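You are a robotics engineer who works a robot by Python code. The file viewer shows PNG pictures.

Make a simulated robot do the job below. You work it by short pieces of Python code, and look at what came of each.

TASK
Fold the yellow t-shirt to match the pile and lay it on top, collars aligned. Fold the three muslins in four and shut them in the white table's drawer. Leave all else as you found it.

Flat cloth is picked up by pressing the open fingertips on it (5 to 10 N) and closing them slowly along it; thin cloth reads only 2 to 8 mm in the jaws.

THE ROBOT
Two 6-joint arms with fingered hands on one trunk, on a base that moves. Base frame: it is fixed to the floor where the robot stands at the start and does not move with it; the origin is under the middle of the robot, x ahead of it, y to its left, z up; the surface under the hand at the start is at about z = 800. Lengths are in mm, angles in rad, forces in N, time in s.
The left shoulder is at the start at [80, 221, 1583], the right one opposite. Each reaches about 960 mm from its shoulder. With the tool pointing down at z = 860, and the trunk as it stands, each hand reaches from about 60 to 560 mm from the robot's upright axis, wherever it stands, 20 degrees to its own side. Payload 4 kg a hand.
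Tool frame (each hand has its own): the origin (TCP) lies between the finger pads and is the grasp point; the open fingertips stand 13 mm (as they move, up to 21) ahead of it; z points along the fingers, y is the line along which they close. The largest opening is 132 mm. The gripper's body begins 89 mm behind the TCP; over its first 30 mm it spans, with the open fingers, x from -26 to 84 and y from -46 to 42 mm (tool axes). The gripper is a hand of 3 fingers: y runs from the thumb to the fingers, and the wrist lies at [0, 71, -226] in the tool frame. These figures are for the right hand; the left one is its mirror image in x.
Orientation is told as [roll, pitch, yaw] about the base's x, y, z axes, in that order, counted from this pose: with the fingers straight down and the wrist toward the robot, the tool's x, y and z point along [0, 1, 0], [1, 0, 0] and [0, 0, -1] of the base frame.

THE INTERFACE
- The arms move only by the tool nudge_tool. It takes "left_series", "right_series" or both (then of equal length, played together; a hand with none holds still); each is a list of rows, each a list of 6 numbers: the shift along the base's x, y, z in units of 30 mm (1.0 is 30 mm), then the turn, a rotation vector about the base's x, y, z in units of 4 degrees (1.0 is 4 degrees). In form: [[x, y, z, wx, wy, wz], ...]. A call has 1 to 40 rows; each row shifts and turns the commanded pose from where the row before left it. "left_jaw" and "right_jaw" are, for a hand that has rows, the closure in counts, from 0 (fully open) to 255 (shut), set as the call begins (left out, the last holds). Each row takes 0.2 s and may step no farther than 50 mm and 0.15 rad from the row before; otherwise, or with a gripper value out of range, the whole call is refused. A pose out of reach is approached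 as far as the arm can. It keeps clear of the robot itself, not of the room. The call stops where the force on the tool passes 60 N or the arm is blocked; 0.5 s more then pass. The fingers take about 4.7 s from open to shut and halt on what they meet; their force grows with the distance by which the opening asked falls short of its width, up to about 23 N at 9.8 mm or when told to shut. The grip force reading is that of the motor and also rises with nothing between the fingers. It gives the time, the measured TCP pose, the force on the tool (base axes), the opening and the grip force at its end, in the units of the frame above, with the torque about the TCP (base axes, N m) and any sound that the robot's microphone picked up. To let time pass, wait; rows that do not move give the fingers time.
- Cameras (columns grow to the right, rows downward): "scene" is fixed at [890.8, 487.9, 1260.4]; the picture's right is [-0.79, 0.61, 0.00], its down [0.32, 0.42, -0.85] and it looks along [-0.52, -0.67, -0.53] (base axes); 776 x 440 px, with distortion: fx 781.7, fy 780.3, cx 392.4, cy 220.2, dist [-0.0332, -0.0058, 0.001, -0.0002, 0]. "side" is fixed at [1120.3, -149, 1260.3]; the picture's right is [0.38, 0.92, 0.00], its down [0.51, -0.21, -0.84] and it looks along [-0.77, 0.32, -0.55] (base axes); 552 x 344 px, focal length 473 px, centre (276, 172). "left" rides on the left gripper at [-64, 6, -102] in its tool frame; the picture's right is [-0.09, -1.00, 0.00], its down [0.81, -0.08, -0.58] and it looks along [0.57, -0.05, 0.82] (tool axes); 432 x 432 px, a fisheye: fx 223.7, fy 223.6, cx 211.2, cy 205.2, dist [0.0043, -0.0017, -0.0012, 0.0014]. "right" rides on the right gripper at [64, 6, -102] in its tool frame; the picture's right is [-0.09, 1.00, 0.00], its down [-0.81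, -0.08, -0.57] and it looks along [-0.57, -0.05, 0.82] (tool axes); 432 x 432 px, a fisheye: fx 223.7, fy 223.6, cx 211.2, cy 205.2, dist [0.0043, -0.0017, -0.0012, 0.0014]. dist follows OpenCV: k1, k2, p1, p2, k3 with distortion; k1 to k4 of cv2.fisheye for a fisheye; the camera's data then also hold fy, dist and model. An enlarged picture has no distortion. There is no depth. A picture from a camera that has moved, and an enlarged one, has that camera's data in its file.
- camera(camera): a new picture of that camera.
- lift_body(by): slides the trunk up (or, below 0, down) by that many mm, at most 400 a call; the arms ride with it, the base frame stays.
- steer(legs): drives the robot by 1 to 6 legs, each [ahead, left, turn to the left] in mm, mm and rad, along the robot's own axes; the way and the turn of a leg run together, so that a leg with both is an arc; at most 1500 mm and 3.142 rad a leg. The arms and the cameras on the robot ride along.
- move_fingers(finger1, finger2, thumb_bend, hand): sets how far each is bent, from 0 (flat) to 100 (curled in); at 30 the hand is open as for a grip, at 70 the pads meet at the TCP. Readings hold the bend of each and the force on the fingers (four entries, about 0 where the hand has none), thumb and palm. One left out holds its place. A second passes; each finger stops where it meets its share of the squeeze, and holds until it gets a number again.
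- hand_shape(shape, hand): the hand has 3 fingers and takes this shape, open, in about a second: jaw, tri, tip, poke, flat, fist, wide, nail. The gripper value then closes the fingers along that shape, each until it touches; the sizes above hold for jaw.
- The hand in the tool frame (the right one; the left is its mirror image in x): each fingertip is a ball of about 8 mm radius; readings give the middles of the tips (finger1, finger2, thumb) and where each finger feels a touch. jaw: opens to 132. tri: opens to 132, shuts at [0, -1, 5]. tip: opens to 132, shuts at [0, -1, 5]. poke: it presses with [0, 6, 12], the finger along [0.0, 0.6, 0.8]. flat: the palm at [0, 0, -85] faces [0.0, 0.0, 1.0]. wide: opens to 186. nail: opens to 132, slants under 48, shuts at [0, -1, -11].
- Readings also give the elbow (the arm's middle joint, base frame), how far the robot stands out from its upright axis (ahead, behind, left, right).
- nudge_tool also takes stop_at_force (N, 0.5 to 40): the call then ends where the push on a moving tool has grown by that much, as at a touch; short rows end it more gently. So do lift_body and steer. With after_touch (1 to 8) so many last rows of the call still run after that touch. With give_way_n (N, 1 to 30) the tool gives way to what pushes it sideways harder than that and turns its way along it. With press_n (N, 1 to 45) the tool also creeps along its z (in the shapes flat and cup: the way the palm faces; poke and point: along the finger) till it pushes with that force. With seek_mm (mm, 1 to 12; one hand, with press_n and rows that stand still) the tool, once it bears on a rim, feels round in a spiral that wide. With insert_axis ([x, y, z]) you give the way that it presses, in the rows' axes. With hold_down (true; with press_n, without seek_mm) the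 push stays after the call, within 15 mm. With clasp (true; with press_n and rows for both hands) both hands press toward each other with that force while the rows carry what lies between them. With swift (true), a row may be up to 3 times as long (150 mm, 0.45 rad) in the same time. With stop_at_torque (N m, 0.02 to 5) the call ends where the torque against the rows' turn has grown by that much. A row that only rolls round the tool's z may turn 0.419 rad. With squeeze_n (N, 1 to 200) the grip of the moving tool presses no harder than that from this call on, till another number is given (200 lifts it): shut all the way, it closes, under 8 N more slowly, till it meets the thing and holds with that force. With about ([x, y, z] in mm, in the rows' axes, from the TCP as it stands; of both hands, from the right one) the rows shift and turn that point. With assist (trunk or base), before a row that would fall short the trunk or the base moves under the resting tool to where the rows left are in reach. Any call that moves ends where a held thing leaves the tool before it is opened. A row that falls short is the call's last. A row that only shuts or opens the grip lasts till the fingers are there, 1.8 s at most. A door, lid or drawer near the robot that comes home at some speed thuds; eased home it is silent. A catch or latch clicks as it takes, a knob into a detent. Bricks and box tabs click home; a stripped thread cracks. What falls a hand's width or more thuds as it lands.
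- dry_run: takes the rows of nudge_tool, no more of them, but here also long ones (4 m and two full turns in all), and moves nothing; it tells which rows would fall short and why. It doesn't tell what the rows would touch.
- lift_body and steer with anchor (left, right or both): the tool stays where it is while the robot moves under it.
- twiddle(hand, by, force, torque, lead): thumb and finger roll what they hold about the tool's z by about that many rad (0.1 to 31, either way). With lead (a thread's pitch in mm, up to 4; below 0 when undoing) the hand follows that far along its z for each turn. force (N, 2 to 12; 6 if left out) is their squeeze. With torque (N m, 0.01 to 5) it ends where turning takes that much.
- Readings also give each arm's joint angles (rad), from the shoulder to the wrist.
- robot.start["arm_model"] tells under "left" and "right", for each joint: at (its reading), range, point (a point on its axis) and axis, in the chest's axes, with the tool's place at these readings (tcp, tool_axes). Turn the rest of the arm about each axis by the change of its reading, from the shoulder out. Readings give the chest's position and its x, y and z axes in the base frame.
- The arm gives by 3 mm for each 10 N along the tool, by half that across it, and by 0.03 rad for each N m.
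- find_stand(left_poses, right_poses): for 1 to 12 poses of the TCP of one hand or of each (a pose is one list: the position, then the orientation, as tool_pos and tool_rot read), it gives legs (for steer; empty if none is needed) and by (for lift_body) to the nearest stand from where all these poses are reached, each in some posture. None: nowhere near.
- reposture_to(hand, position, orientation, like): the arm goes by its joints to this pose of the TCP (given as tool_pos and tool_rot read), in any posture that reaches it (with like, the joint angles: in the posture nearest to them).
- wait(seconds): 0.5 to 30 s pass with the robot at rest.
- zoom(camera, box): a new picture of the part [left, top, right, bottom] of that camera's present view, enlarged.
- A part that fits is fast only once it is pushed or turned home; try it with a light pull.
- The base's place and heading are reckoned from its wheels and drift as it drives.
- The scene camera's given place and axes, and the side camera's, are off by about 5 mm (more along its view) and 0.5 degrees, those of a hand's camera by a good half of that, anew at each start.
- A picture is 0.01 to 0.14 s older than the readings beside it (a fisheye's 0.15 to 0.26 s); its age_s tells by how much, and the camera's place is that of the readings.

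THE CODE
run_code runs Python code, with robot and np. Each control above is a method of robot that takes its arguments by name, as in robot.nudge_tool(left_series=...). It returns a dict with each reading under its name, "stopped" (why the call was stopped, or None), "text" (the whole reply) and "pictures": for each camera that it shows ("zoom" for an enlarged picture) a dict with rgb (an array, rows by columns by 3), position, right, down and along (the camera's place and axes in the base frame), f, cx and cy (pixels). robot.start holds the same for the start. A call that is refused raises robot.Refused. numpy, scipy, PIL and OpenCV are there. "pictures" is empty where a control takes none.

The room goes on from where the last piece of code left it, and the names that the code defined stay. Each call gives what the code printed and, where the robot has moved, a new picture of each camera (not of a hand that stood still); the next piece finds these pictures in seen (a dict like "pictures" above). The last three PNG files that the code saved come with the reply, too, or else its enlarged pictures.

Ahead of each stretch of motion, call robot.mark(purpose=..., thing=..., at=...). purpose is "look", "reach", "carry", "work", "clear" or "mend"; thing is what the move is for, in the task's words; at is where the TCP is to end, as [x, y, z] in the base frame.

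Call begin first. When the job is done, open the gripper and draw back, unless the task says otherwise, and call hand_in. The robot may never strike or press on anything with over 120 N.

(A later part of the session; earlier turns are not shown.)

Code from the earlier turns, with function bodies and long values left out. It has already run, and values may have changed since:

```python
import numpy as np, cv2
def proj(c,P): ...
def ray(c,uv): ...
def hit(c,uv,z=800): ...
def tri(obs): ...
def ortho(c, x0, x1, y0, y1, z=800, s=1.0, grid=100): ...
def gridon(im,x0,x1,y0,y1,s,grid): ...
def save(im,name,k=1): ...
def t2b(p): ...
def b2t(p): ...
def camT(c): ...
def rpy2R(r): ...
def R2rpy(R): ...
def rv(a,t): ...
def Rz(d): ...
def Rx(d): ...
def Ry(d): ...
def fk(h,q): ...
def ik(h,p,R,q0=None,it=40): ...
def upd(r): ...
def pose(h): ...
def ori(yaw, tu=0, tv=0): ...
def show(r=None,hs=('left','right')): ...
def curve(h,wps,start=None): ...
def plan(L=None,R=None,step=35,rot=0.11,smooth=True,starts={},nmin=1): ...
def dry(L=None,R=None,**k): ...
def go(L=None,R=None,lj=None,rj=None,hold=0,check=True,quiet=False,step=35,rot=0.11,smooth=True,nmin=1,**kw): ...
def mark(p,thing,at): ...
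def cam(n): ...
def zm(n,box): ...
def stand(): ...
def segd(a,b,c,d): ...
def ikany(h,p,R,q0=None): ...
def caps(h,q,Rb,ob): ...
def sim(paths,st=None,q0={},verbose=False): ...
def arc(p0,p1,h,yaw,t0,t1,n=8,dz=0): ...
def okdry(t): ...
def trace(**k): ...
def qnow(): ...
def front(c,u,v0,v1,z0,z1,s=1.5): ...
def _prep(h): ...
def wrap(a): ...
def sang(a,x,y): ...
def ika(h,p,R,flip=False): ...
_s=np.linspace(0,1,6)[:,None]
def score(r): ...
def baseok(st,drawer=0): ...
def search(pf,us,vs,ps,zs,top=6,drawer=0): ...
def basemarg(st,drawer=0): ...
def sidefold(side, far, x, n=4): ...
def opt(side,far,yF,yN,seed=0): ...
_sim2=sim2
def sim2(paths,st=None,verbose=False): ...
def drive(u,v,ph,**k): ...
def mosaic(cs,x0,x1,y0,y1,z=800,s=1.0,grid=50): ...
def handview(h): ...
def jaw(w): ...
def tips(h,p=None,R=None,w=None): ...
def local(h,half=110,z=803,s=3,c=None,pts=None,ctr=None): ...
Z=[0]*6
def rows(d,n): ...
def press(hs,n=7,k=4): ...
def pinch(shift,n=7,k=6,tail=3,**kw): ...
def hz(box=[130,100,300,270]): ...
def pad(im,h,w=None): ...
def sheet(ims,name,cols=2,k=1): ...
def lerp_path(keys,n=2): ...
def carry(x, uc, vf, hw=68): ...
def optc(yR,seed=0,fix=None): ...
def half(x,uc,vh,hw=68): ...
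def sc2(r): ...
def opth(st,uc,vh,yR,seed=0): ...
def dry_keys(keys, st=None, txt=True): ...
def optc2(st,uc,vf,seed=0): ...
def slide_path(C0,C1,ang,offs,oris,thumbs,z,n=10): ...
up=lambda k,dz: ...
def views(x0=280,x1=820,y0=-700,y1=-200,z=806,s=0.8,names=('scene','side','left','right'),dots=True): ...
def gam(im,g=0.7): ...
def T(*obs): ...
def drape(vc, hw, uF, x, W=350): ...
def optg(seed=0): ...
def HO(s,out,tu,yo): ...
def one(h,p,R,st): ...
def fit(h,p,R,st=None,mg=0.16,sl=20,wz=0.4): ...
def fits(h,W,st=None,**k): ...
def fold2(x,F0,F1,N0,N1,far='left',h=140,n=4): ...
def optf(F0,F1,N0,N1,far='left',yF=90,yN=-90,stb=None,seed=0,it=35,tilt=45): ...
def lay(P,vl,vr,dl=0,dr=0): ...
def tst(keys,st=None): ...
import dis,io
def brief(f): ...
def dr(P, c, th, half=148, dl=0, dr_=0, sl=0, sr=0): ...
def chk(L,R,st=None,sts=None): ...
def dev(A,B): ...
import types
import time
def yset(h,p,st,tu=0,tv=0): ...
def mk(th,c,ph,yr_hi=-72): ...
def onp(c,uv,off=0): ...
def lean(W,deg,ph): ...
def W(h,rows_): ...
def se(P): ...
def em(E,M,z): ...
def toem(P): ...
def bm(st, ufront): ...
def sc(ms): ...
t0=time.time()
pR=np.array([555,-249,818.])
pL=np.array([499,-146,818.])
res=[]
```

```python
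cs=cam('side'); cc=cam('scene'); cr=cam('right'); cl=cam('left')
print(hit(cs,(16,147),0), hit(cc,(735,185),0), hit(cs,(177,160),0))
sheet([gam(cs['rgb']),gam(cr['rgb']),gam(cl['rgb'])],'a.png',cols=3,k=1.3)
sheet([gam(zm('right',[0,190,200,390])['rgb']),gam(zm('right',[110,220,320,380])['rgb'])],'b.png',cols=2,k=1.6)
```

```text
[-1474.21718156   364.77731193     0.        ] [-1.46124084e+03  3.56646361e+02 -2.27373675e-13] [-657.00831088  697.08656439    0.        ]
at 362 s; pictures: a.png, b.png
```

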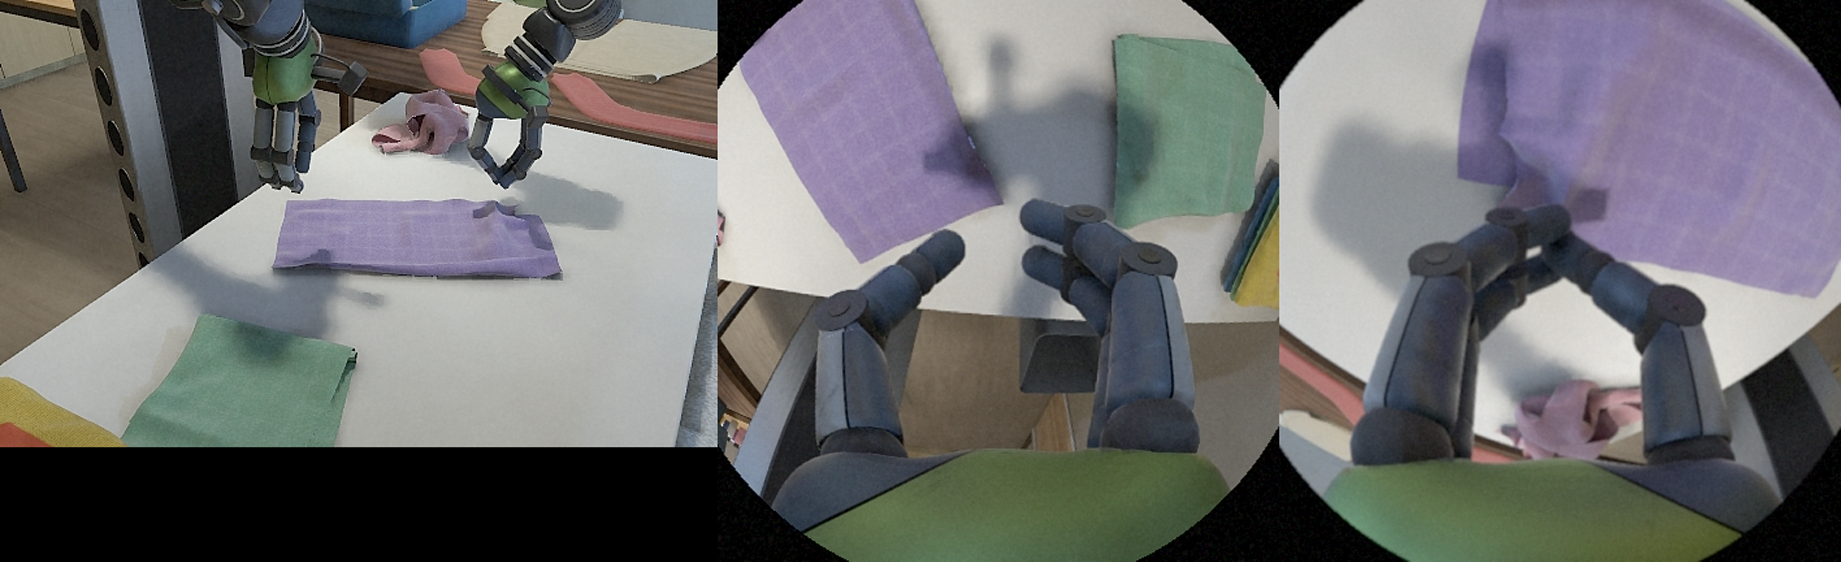

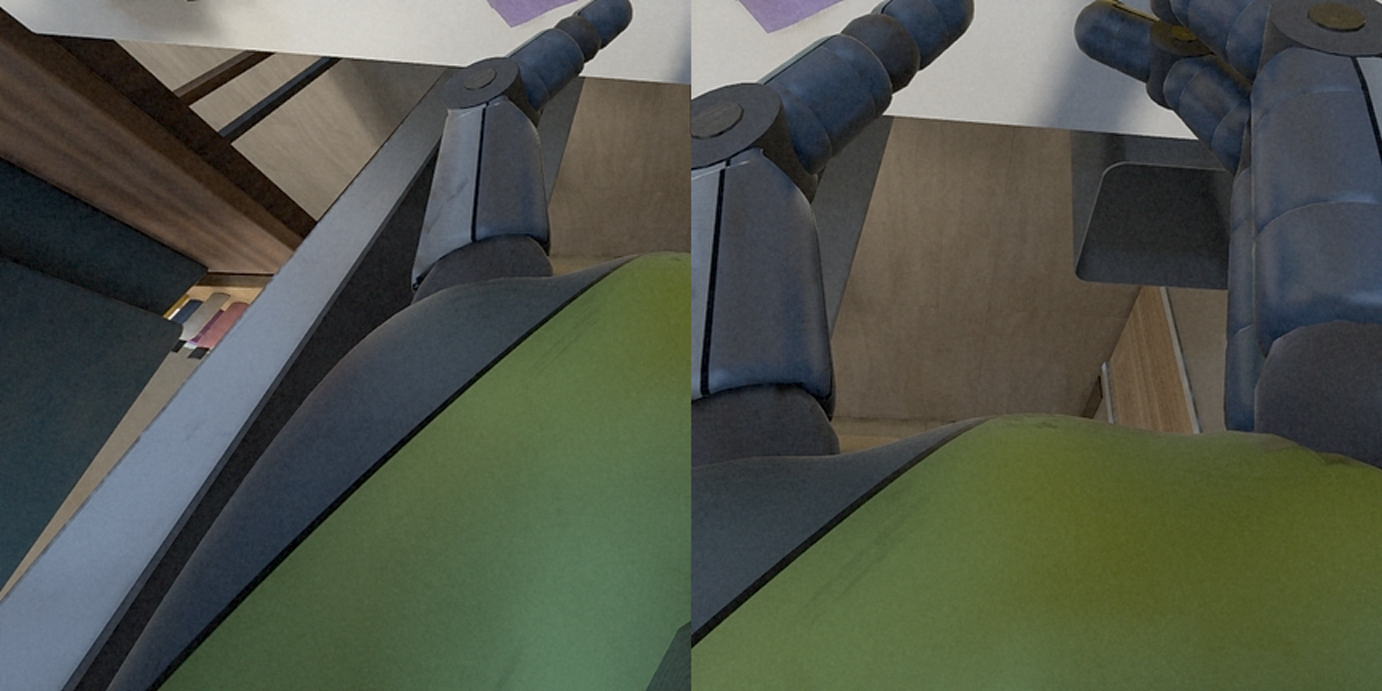

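```python
st=stand()
def rob(x,y,z,st=None):
    st=st or stand(); p=Rz(st[2])@np.array([x,y,0.]); return (p[0]+st[0],p[1]+st[1],z)
def orir(yaw,tx=0,ty=0,st=None):
    st=st or stand(); return Rz(st[2])@ori(yaw,tx,ty)
L=[((585,-90,905),orir(45,-12,0)),(rob(440,110,950),orir(0,-45,0))]; R=[((445,-325,985),orir(-70,-5,0)),(rob(400,-150,1040),orir(-90,-10,0))]
L2,R2,r=chk(L,R); print(r,dev(L,L2),dev(R,R2))
mark('reach','drawer',(232,-32,693))
go(L2,R2,lj=jaw(42),rj=jaw(30))
drive(-300,-170,5)
upd(robot.lift_body(by=-135)); show()
```

```text
{'slack': 75, 'marg': 0.19, 'gap': 128, 'body': 46, 'vmin': -494, 'zlow': 931} [0, 0] [0, 0]
l [ 555.6 -147.6  950.5] rpy [  0. -45. -20.] F [ 1.1  1.6 -3.7] w 41.1 g 0.1 ff [0.0, 0.0, 0.0, 0.1, 0.0]
r [ 430.1 -378.6 1040.2] rpy [  10.    0. -109.] F [-1.1  0.5  0.3] w 29.9 g 0.2 ff [0.0, 0.1, 0.0, 0.0, 0.0]
t 365.3 base [ 104. -102.] -19.7 chest z 1580.0 
l [124.6 -28.4 949.5] rpy [  0. -45.   4.] F [ 0.9  1.9 -3.5] w 41.1 g 0.1 ff [0.0, 0.0, 0.0, 0.0, 0.1]
r [ 104.9 -290.5 1039.7] rpy [ 10.   0. -85.] F [-1.2  0.1 -0.2] w 29.9 g 0.0 ff [0.0, 0.0, 0.1, 0.2, 0.0]
t 368.1 base [-308. -180.] 4.8 chest z 1580.0 
l [122.5 -29.7 815.7] rpy [  0. -45.   4.] F [ 0.8  1.4 -3.2] w 41.1 g 0.1 ff [0.1, 0.0, 0.0, 0.1, 0.0]
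r [ 102.8 -291.8  905.9] rpy [ 10.   0. -85.] F [-1.2 -0.2  0.2] w 29.9 g 0.1 ff [0.0, 0.0, 0.0, 0.0, 0.0]
t 370.1 base [-309. -180.] 4.8 chest z 1444.3
at 370 s; pictures: scene, right, left, side
```

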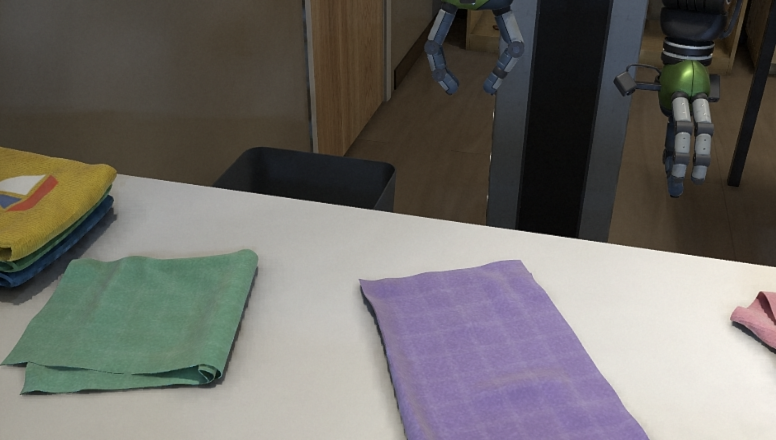

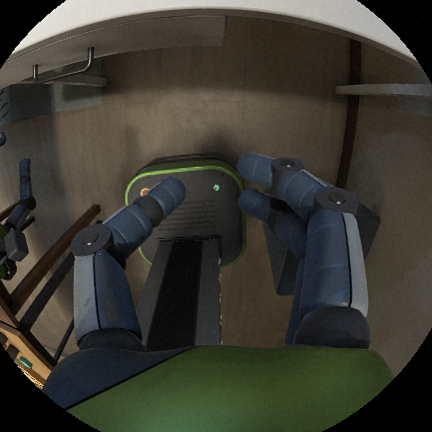

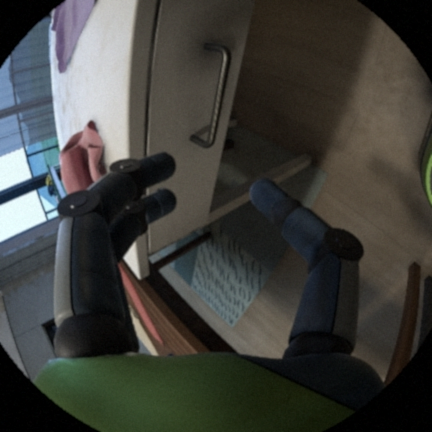

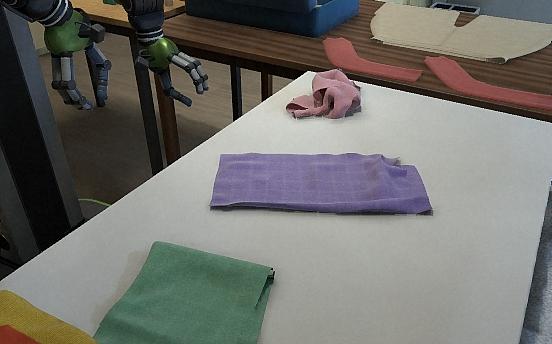

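```python
l1=zm('left',[140,25,280,165]); r1=zm('right',[20,25,120,125]); r2=zm('right',[140,0,260,120])
sheet([gam(gam(l1['rgb'])),gam(gam(r1['rgb'])),gam(gam(r2['rgb']))],'a.png',cols=3,k=1.5)
print(l1['position'],r1['position'])
```

```text
[ 59.91622519 -98.61630676 891.8       ] [ 149.87138662 -294.62107438 1016.9       ]
at 370 s; pictures: a.png
```

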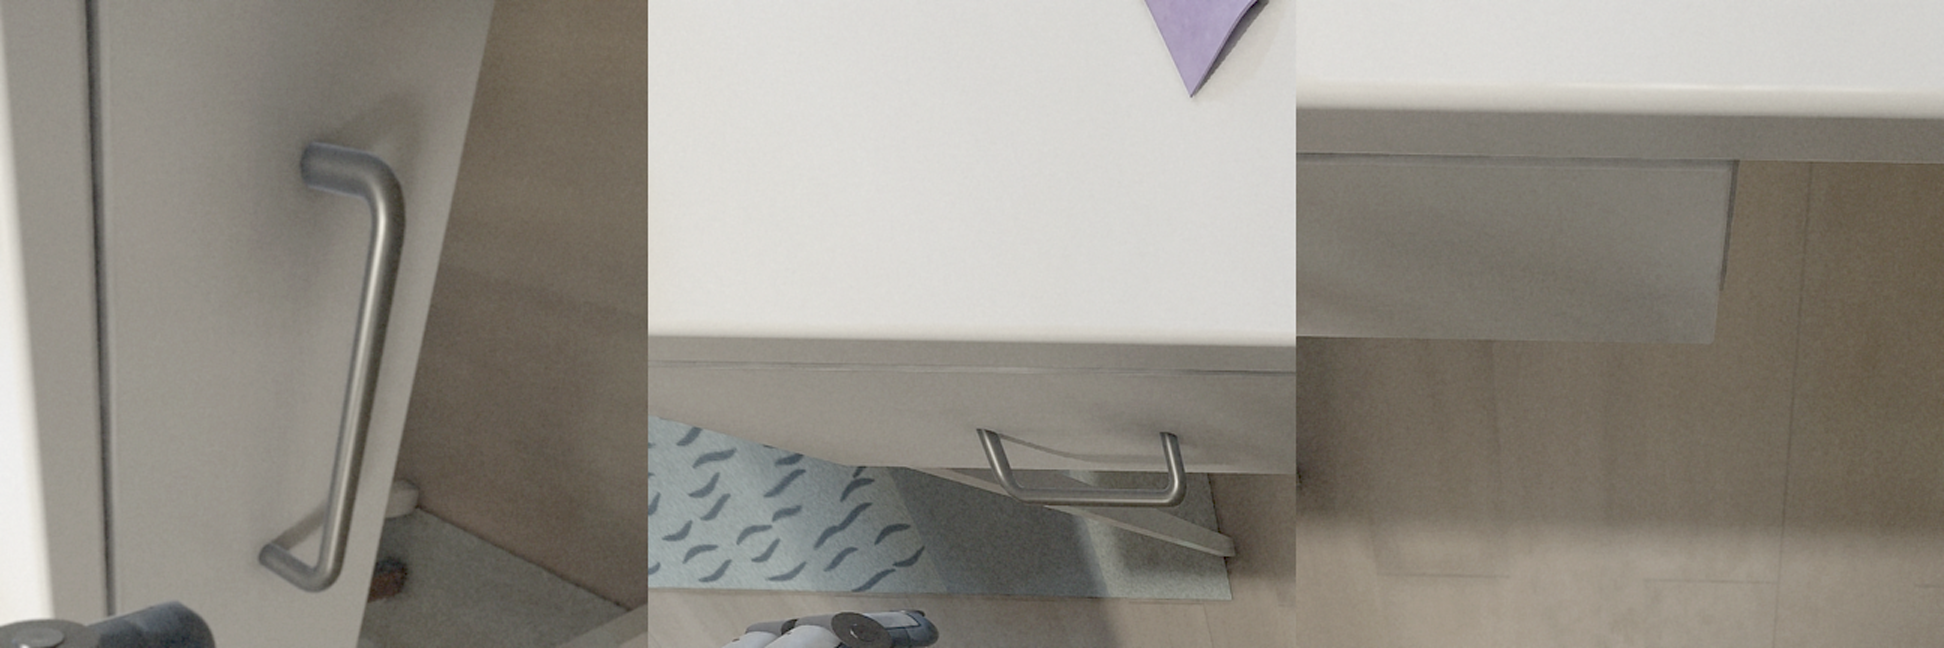

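```python
k=1.5
def a(x,y,i): return ((x-648*i)/k,y/k)
print('post R base'); T((l1,a(308,165,0)),(r1,a(1168,434,1)))
print('post L base'); T((l1,a(268,555,0)),(r1,a(987,431,1)))
print('bar R corner'); T((l1,a(394,178,0)),(r1,a(1179,499,1)))
print('bar L corner'); T((l1,a(324,586,0)),(r1,a(1013,496,1)))
def onu(c,uv,u):
    o=np.array(c['position']); d=np.array(ray(c,uv)); return np.round(o+d*(u-o[0])/d[0])
for u in (268,272):
    print('front corners',onu(r2,a(1731,166,2),u),onu(r2,a(1713,344,2),u),onu(r2,a(1739,160,2),u), 'table edge',onu(r2,a(1600,110,2),u), onu(l1,a(100,300,0),u),onu(l1,a(430,290,0),u))
print('purple corner',hit(r1,a(1191,96,1),805))
```

```text
post R base
[ 262. -109.  701.] [2.1, 2.1]
post L base
[266.  12. 699.] [1.8, 1.8]
bar R corner
[ 227. -108.  704.] [0.9, 0.9]
bar L corner
[231.  10. 701.] [1.9, 1.9]
front corners [ 268. -309.  738.] [ 268. -309.  582.] [ 268. -311.  741.] table edge [ 268. -272.  765.] [268. -70. 770.] [268. -80. 627.]
front corners [ 272. -309.  728.] [ 272. -310.  567.] [ 272. -311.  732.] table edge [ 272. -271.  756.] [272. -70. 767.] [272. -80. 622.]
purple corner [ 309.49004034 -207.82359499  805.        ]
at 370 s; pictures: none, as the robot has not moved
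```

```python
Rg=ori(0,-55,0); bar=np.array([229,-49,702.]); za=Rg[:,2]
L=[(bar-100*za+[0,5,10],ori(1,-52,0)),(bar-38*za,Rg)]
plan(L,None); print(sim2(trace()))
go(L,None,lj=jaw(32))
l2=zm('left',[130,70,300,240]); r1b=zm('right',[20,25,120,125])
import cv2
im=gam(gam(l2['rgb'])).copy()
for P in [bar+[0,d,0] for d in (-59,-30,0,30,59)]:
    p=np.ravel(proj(l2,P)); cv2.circle(im,(int(p[0]),int(p[1])),3,(255,0,0),-1)
sheet([im,gam(gam(r1b['rgb']))],'a.png',cols=2,k=1.8)
```

```text
{'slack': 100, 'marg': 0.55, 'gap': 999, 'body': 56, 'vmin': -143, 'zlow': 742}
l [198.  -48.8 723.6] rpy [  0. -55.  -0.] F [ 0.7  1.6 -4.6] w 32.0 g 0.1 ff [0.0, 0.0, 0.1, 0.0, 0.0]
r [ 102.9 -291.9  905.3] rpy [ 10.   0. -85.] F [-1.1  0.1  0. ] w 29.9 g 0.0 ff [0.1, 0.1, 0.1, 0.0, 0.0]
t 371.5 base [-309. -180.] 4.8 chest z 1444.8
at 371 s; pictures: scene, left, side, a.png
```

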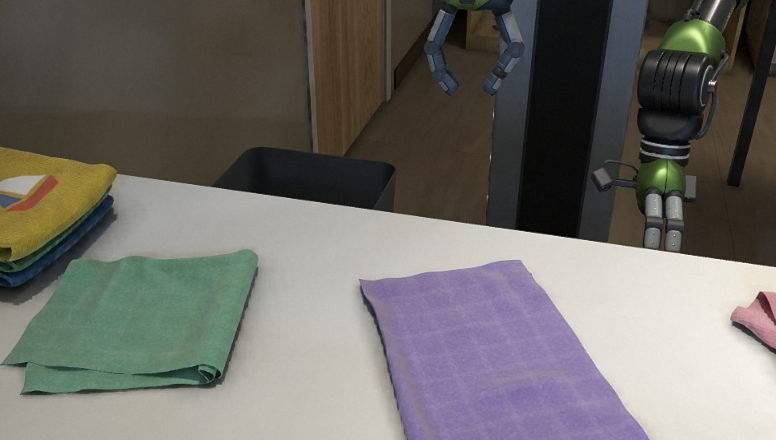

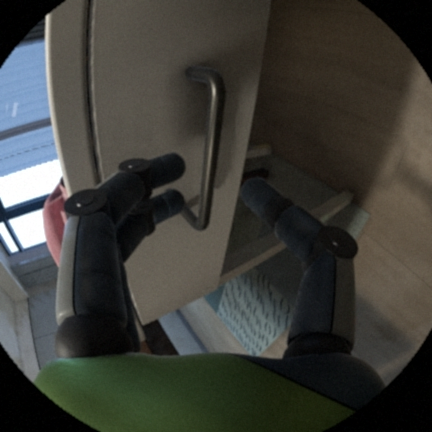

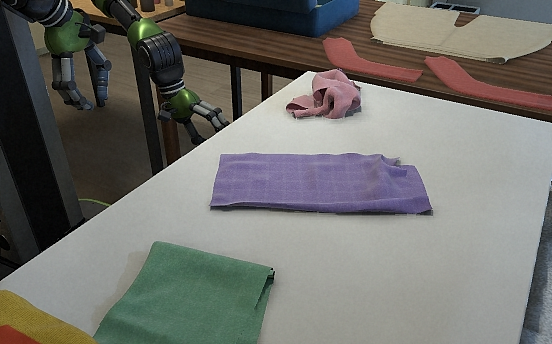

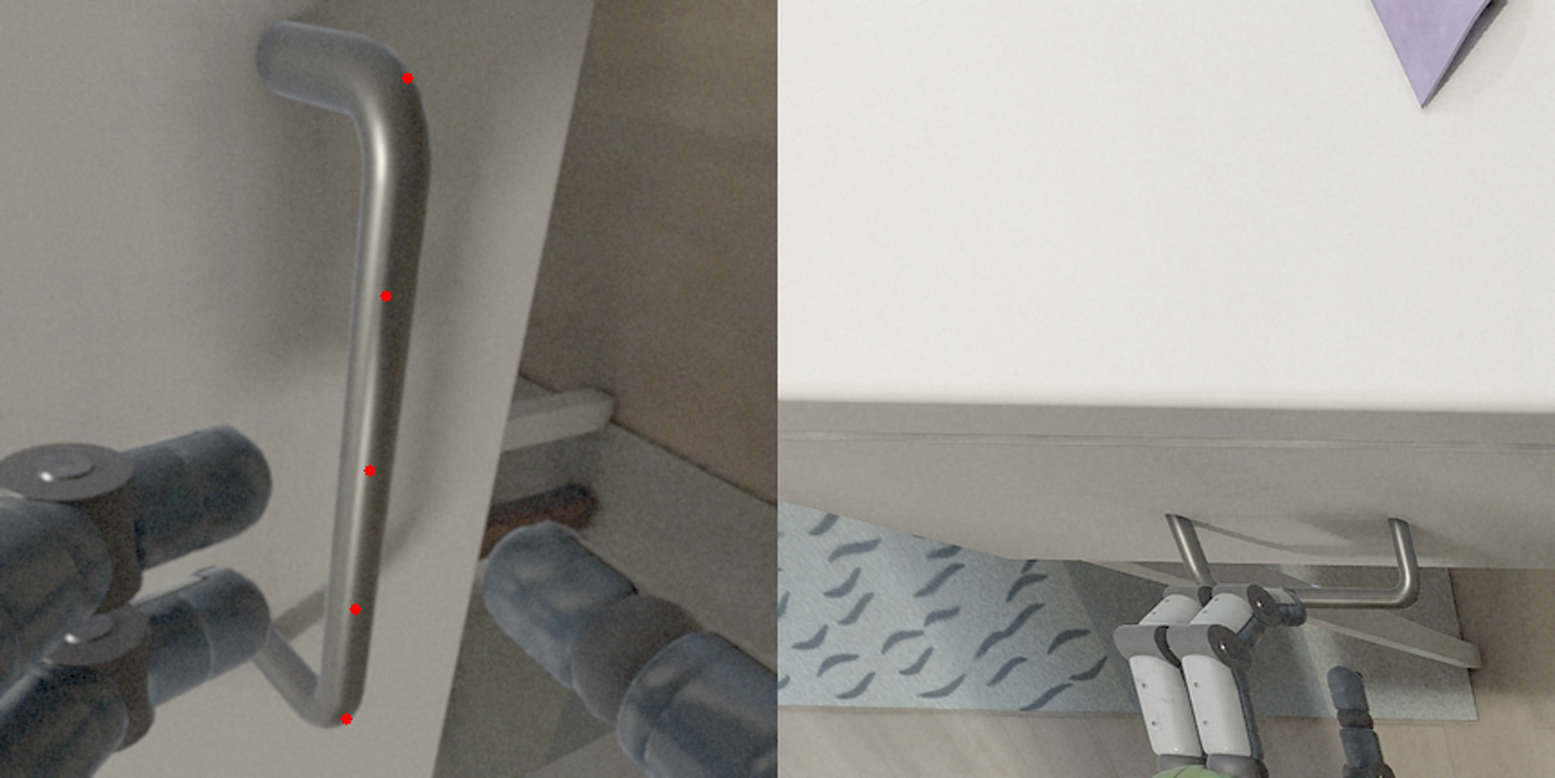

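```python
T((l1,a(394,178,0)),(r1,a(1179,499,1)),(l2,(400/1.8,70/1.8))); T((l1,a(324,586,0)),(r1,a(1013,496,1)),(l2,(336/1.8,718/1.8)))
go([(bar+3*za,Rg)],None,step=12,stop_at_force=6)
upd(robot.nudge_tool(left_series=[Z]*6,left_jaw=255)); show()
mark('work','drawer',(-60,-49,700))
r=upd(robot.nudge_tool(left_series=rows((-40,0,0),5),stop_at_force=25)); print(r['stopped']); show()
```

```text
[ 226. -109.  705.] [0.9, 1.1, 0.6]
[230.   9. 703.] [1.6, 2.4, 0.9]
l [231.3 -48.8 700.9] rpy [ -0. -55.   0.] F [ 0.5  2.  -4. ] w 32.0 g 0.2 ff [0.1, 0.0, 0.0, 0.0, 0.1]
r [ 102.8 -292.   905.2] rpy [ 10.   0. -85.] F [-1.   0.  -0.1] w 29.9 g 0.1 ff [0.0, 0.1, 0.1, 0.1, 0.0]
t 373.6 base [-309. -180.] 4.8 chest z 1444.8 
l [231.9 -48.5 698. ] rpy [ -0. -55.   0.] F [ 4.8  1.6 -5.4] w 0.0 g 23.3 ff [0.0, 7.1, 0.1, 0.1, 17.0]
r [ 103.2 -292.   905.1] rpy [ 10.   0. -85.] F [-1.2 -0.5  0.3] w 29.9 g 0.1 ff [0.1, 0.0, 0.0, 0.0, 0.0]
t 376.1 base [-309. -180.] 4.8 chest z 1444.8 
None
l [192.  -47.9 697.7] rpy [ -0. -55.   0.] F [ 4.7  4.6 -4.1] w 0.0 g 22.9 ff [0.0, 0.0, 0.1, 0.1, 16.4]
r [ 103.  -291.7  905.1] rpy [ 10.   0. -85.] F [-1.1 -0.1  0.1] w 29.9 g 0.1 ff [0.0, 0.1, 0.0, 0.1, 0.0]
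t 378.2 base [-309. -180.] 4.8 chest z 1444.8
at 378 s; pictures: scene, left, side
```

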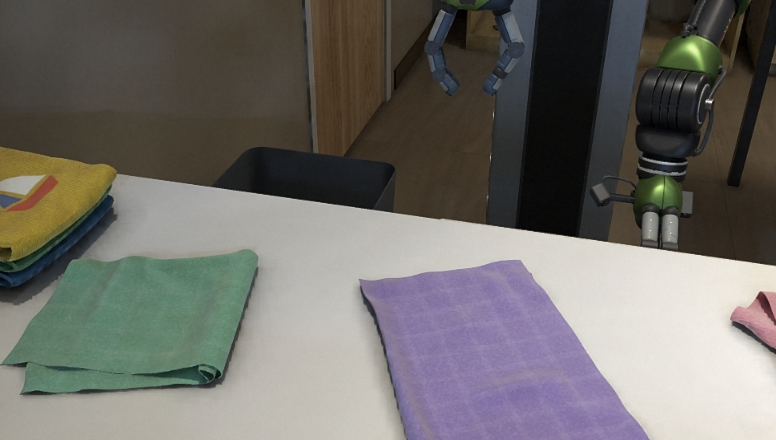

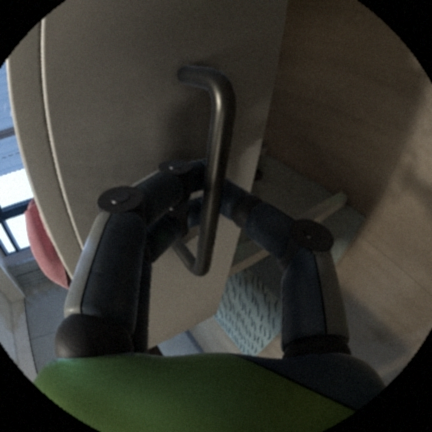

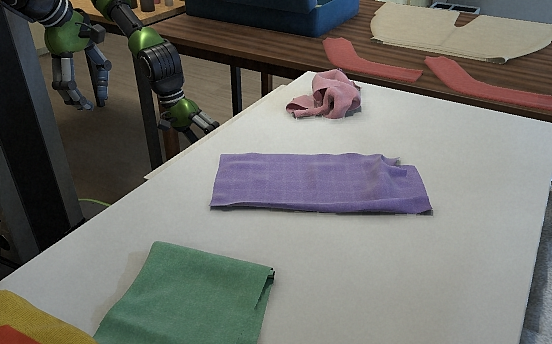

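```python
r=upd(robot.nudge_tool(left_series=rows((-270,6,0),18),stop_at_force=14,give_way_n=4)); print(r['stopped']); show()
cr=cam('right'); cl=cam('left')
sheet([gam(cr['rgb']),gam(cl['rgb'])],'a.png',cols=2,k=2)
```

```text
stopped in row 18 (left hand): the force on the tool changed by as much as was asked; the commanded pose now lies on the row's line, as far along as the tool got
STOPPED stopped in row 18 (left hand): the force on the tool changed by as much as was asked; the commanded pose now lies on the row's line, as far along as the tool got
l [-73.4 -40.5 696.4] rpy [ -0. -55.   0.] F [12.1  3.1 -4.7] w 0.0 g 22.2 ff [0.0, 9.6, 0.0, 0.0, 16.2]
r [ 102.1 -291.6  905.4] rpy [ 10.   0. -85.] F [-0.5 -0.2 -0.4] w 29.9 g 0.0 ff [0.1, 0.1, 0.0, 0.0, 0.0]
t 389.8 base [-309. -180.] 4.8 chest z 1444.9
at 390 s; pictures: scene, left, side, a.png
```

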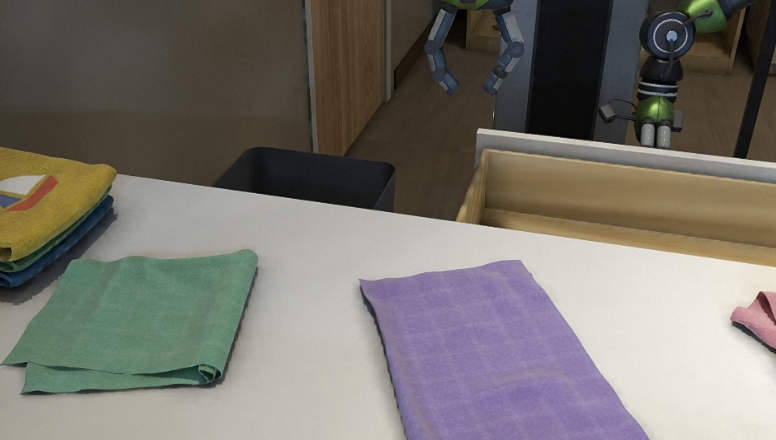

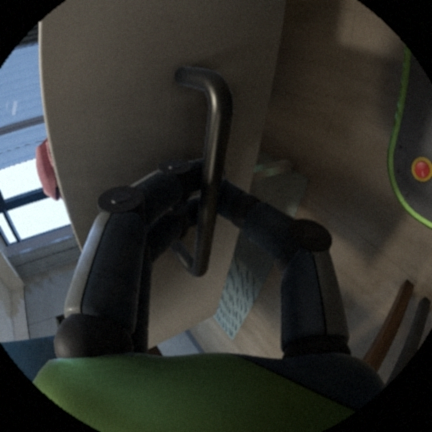

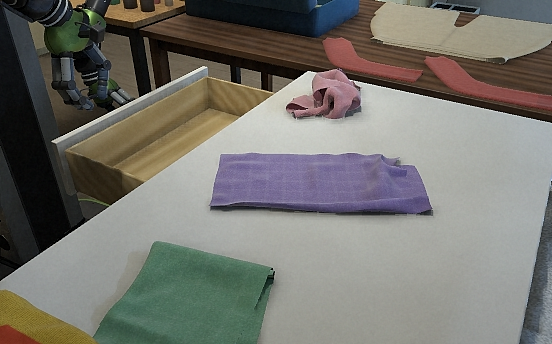

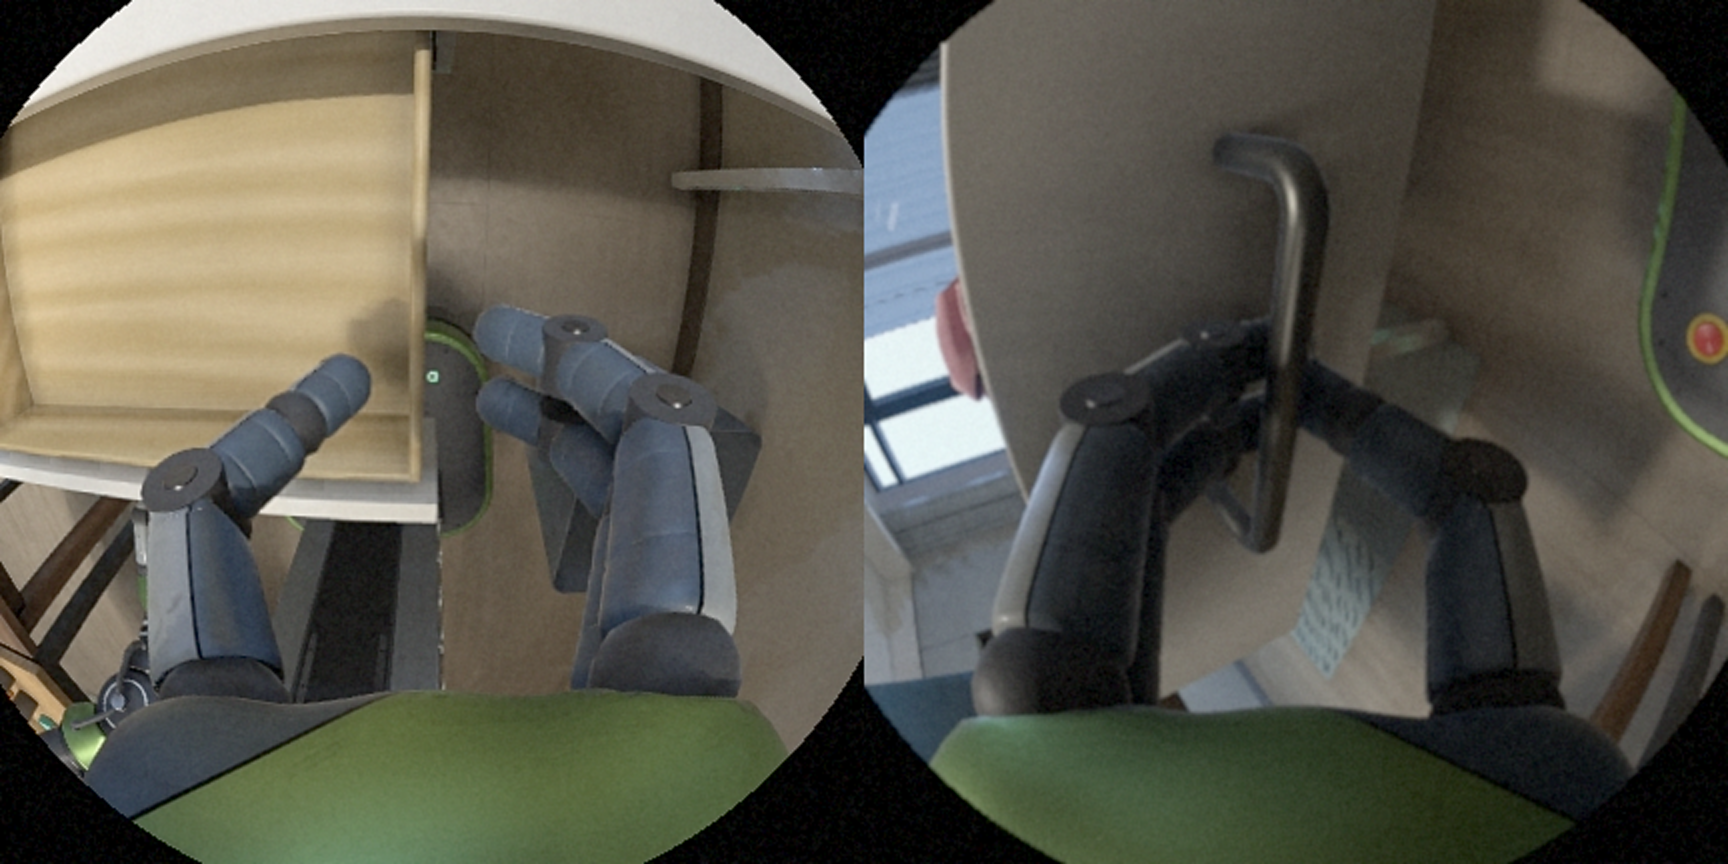

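```python
s1=zm('side',[40,55,290,215]); c1=zm('scene',[410,30,776,280]); r1=zm('right',[120,130,260,270]); r2=zm('right',[0,120,150,270])
save(gam(s1['rgb']),'a.png',k=2.4); save(gam(c1['rgb']),'b.png',k=1.8); sheet([gam(r2['rgb']),gam(r1['rgb'])],'c.png',cols=2,k=2)
print(tips('right'))
```

```text
[[ 116.74805928 -312.9241433   900.9212578 ]
 [  92.83727361 -315.29117337  899.00514262]
 [ 101.40471292 -267.42830025  902.07016467]]
at 390 s; pictures: a.png, b.png, c.png
```

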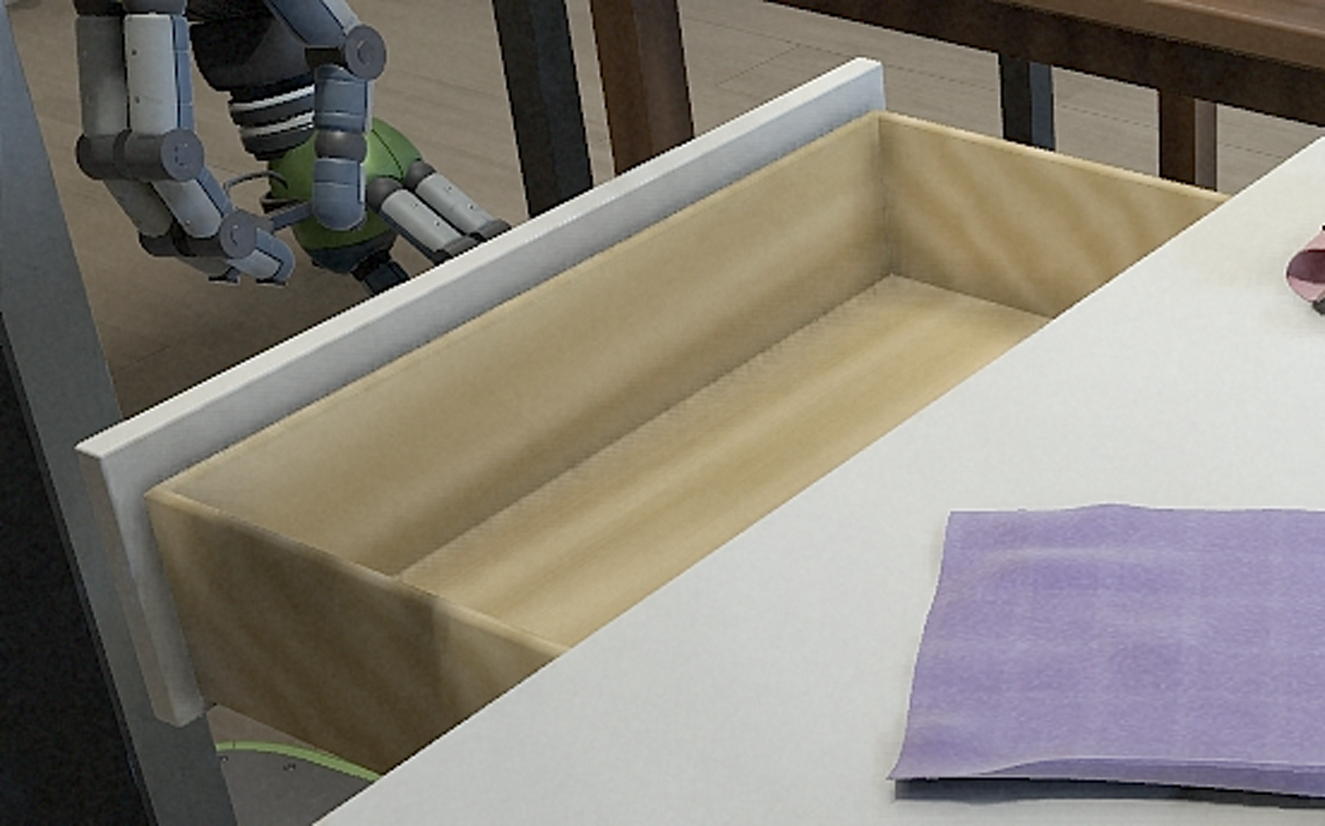

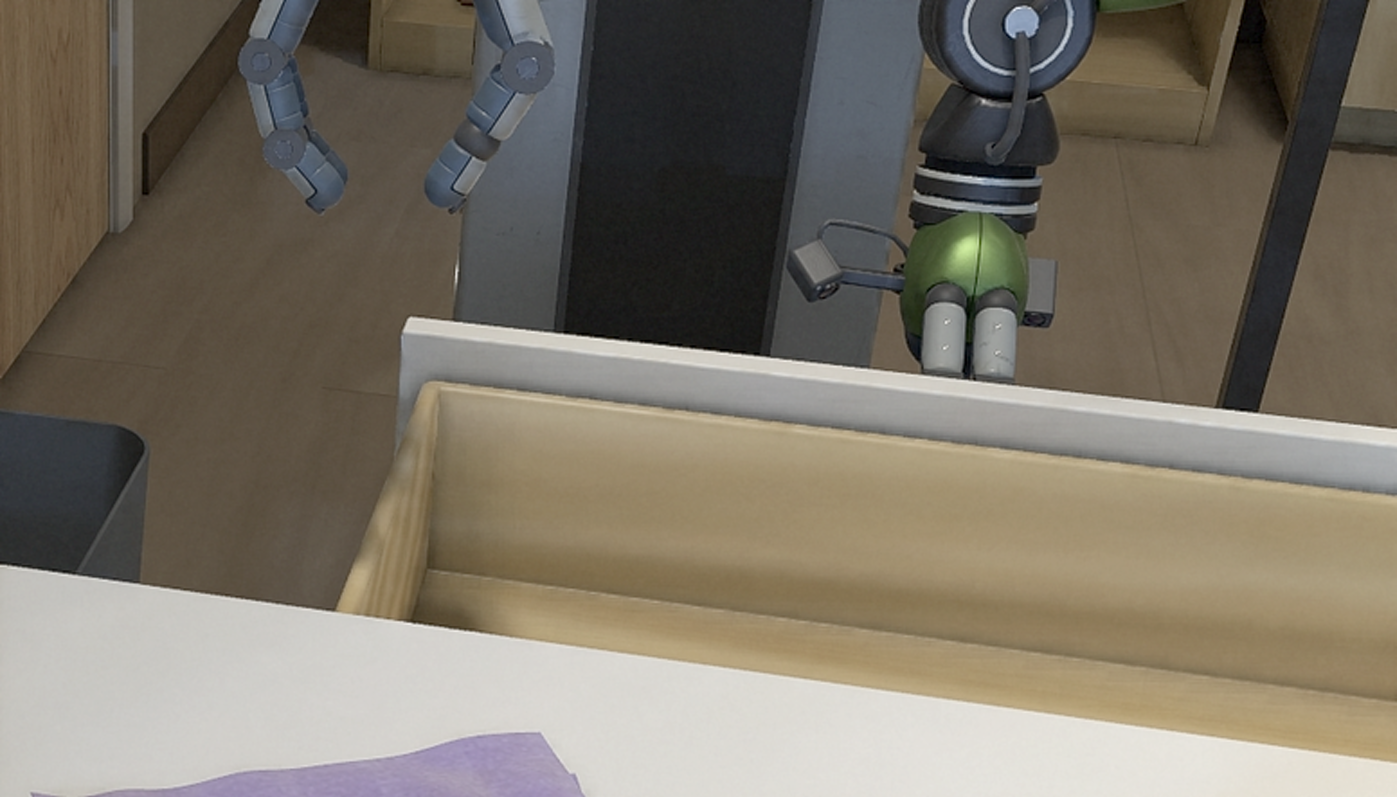

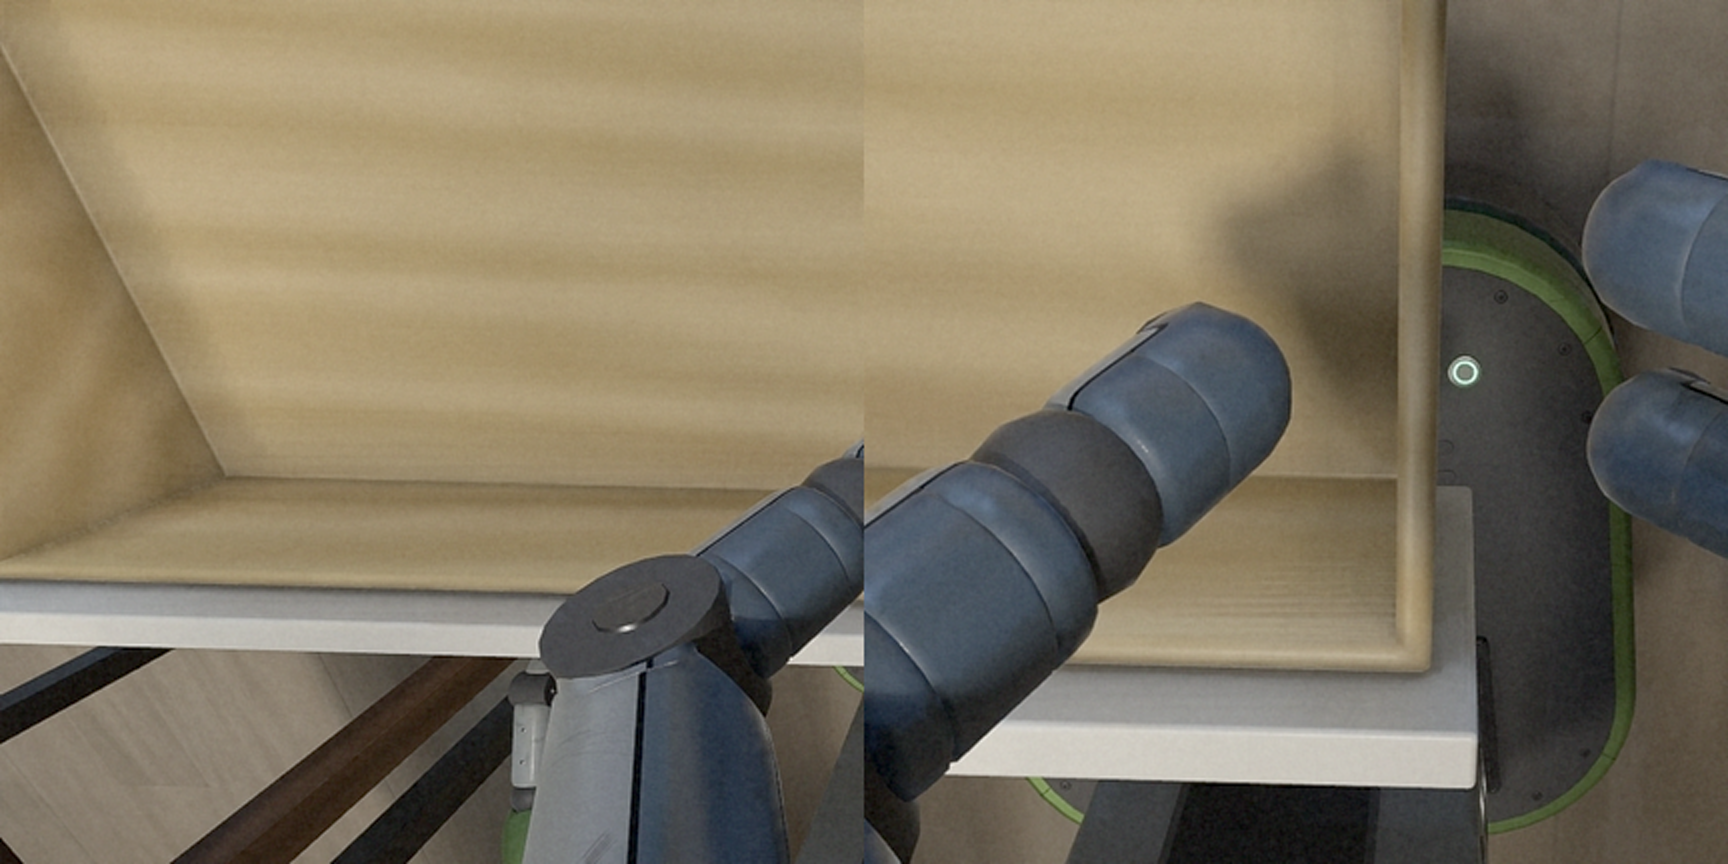

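```python
S=lambda x,y:(s1,(x/2.4,y/2.4)); Cn=lambda x,y:(c1,(x/1.8,y/1.8))
print('thumb tip fixed cams'); T(S(338,207),Cn(446,188)); print('finger1'); T(S(272,263),Cn(327,188))
print('panel top inner R'); T(S(101,458),Cn(403,334)); print('box inner top R'); T(S(168,493),Cn(440,390))
for u in (-10,-5,0): print(u,'fixed: floor R',onu(*Cn(428,570),u),'floor L',onu(*S(892,273),u),'top L',onu(*S(878,118),u))
R1=lambda x,y:(r1,((x-864)/2,y/2)); R2=lambda x,y:(r2,(x/2,y/2))
print('odo panel top inner R',hit(*R1(1476,736),772),'outer',hit(*R1(1474,788),772),'box top',hit(*R1(1398,650),742))
for z in (635,645): print(z,'floor R',hit(*R1(1397,476),z),'floor L',hit(*R2(228,476),z))
cr=cam('right'); print('table edge',hit(cr,(150,11),800),hit(cr,(150,21),775),hit(cr,(40,44),800))
```

```text
thumb tip fixed cams
[ 123. -265.  901.] [1.1, 1.1]
finger1
[ 138. -309.  901.] [0.3, 0.3]
panel top inner R
[ -11. -298.  774.] [1.9, 1.9]
box inner top R
[  -4. -278.  751.] [1.2, 1.2]
-10 fixed: floor R [ -10. -279.  650.] floor L [-10. 200. 652.] top L [-10. 199. 746.]
-5 fixed: floor R [  -5. -278.  653.] floor L [ -5. 193. 656.] top L [ -5. 193. 749.]
0 fixed: floor R [   0. -278.  656.] floor L [  0. 187. 660.] top L [  0. 187. 752.]
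odo panel top inner R [ -38.05619383 -298.76829822  772.        ] outer [ -53.74096247 -298.35698841  772.        ] box top [ -33.58364761 -278.92715159  742.        ]
635 floor R [ -35.10470899 -274.10897975  635.        ] floor L [-21.89062854 214.45269765 635.        ]
645 floor R [ -30.26975307 -274.63797759  645.        ] floor L [-17.40222601 201.11064769 645.        ]
table edge [ 252.8795493  -233.16851606  800.        ] [ 251.7140324  -226.37384059  775.        ] [251.6524646  -95.60963663 800.        ]
at 390 s; pictures: none, as the robot has not moved
```

```python
def one2(h,p,R,st):
    Rb=Rz(st[2]); ob=np.array([st[0],st[1],st[3]])+Rb@[4.7,0,0]
    pl=Rb.T@(np.array(p,float)-ob); Rl=Rb.T@R
    q,over,mg,sh,el,w=ika(h,pl,Rl)
    m=min(mg[0],mg[1],mg[3],mg[4],mg[5],mg[2] if q[3]>1.5 else 9,-q[5]-0.15)
    pts=np.vstack([(sh+_s*(el-sh))[2:],el+_s*(w-el)])
    bx=np.maximum(np.abs(pts[:,:2]-[-150,0])-[95,125],0)
    return m,720-np.linalg.norm(w-sh),np.linalg.norm(bx,axis=1).min()-58
def bm(st,ufront=-45):
    Rb=Rz(st[2])[:2,:2]; o=np.array(st[:2])
    obs=np.array([(-170,v) for v in range(-545,-860,-50)]+[(u,-545) for u in range(-170,-490,-50)]+[(260,-860),(270,220),(310,220)],float)
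    l=np.abs((obs-o)@Rb); d=np.linalg.norm(np.maximum(l-[165,140],0),axis=1).min()-100
    dr_=np.array([(ufront-5,v) for v in range(-300,240,20)]+[(ufront-40,v) for v in range(-105,35,20)],float)
    l=(dr_-o)@Rb; dm=np.linalg.norm(np.maximum(np.abs(l-[-150,0])-[90,125],0),axis=1).min()
    return round(d),round(dm)
def pair(c,hd,z,half=62,tv=0,yl=None,yr=None,tu=0,spl=0):
    # hd: heading from left hand to right hand
    d=np.array([np.cos(np.radians(hd)),np.sin(np.radians(hd))]); s=np.array([-d[1],d[0]])
    tl=s*tv+d*(tu-spl); tr=s*tv+d*(tu+spl)
    return ((*(np.array(c)-d*half),z),ori(hd+90 if yl is None else yl,*tl)),((*(np.array(c)+d*half),z),ori(hd-90 if yr is None else yr,*tr))
def evalk(K,st): return np.array([one2(h,p,R,st) for k in K for h,(p,R) in zip(('left','right'),k)])
KP=[pair((512,-208),-64.5,818),pair((470,-190),-40,1010)]
KA=[pair((95,165),0,860),pair((95,60),0,770,tv=-8),pair((95,-45),0,682,tv=-25)]
KB=[pair((95,-258),0,860),pair((95,-150),0,770,tv=8),pair((95,-40),0,682,tv=25)]
for nm,K in (('pick',KP),('A',KA),('B',KB),('pick+A',KP+KA),('pick+B',KP+KB)):
    res=[]
    for u0 in (-260,-200,-150,-100,-60):
      for v0 in (-240,-160,-80,0,60):
        for ph_ in (-30,-15,0,15,30):
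          for cz in (1350,1450,1550):
            st=(u0,v0,ph_,cz); b=bm(st)
            if b[0]<25 or b[1]<35 or (v0>-20 and ph_==99): continue
            ms=evalk(K,st); res.append((round(float(sc(ms)),2),st,b,ms.min(0).round(2).tolist()))
    print(nm)
    for r in sorted(res,reverse=True)[:5]: print('  ',r)
```

```text
pick
   (-0.04, (-60, 60, -15, 1350), (50, 36), [-0.04, 42.12, 162.52])
   (-0.09, (-60, 60, -15, 1450), (50, 36), [0.13, -8.62, 152.12])
   (-0.1, (-100, 60, -15, 1350), (87, 76), [-0.03, 13.54, 171.8])
   (-0.1, (-100, -80, -15, 1450), (171, 50), [-0.08, 23.39, 152.95])
   (-0.11, (-60, 0, 0, 1350), (83, 35), [-0.07, 19.0, 147.78])
A
   (0.35, (-150, 0, 15, 1450), (198, 96), [0.38, 81.13, 25.86])
   (0.35, (-200, 60, 15, 1450), (230, 141), [0.43, 36.05, 57.12])
   (0.35, (-200, 0, 15, 1450), (246, 144), [0.37, 66.59, 64.29])
   (0.35, (-200, 0, 0, 1450), (215, 175), [0.37, 64.59, 19.83])
   (0.35, (-260, 60, 0, 1450), (266, 235), [0.47, 35.87, 63.06])
B
   (0.35, (-150, -160, 15, 1450), (107, 126), [0.4, 61.84, 16.86])
   (0.35, (-200, -160, 15, 1450), (107, 176), [0.44, 46.99, 20.12])
   (0.35, (-260, -160, 15, 1450), (107, 236), [0.39, 24.84, 52.75])
   (0.27, (-200, -80, 0, 1450), (225, 175), [0.27, 51.27, 52.41])
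   (0.27, (-200, -160, 0, 1450), (145, 175), [0.42, 12.65, 17.97])
pick+A
   (-0.21, (-100, 60, -15, 1350), (87, 76), [-0.14, 13.54, 59.63])
   (-0.21, (-100, -80, -15, 1450), (171, 50), [-0.2, 23.39, 92.55])
   (-0.26, (-100, 0, -15, 1350), (116, 71), [-0.26, 43.41, 79.83])
   (-0.29, (-60, -80, 0, 1450), (130, 35), [-0.14, 2.81, 39.66])
   (-0.32, (-100, -160, -15, 1450), (150, 41), [-0.32, 24.95, 88.47])
pick+B
   (-0.13, (-100, 0, -15, 1350), (116, 71), [-0.13, 43.41, 46.92])
   (-0.16, (-60, -160, 0, 1450), (145, 35), [-0.16, 28.07, 35.63])
   (-0.19, (-100, -80, -15, 1450), (171, 50), [-0.18, 23.39, 61.76])
   (-0.2, (-100, 0, -30, 1350), (140, 40), [-0.2, 28.96, 56.91])
   (-0.2, (-100, -80, 0, 1350), (160, 75), [-0.18, 22.2, 13.53])
at 390 s; pictures: none, as the robot has not moved
```

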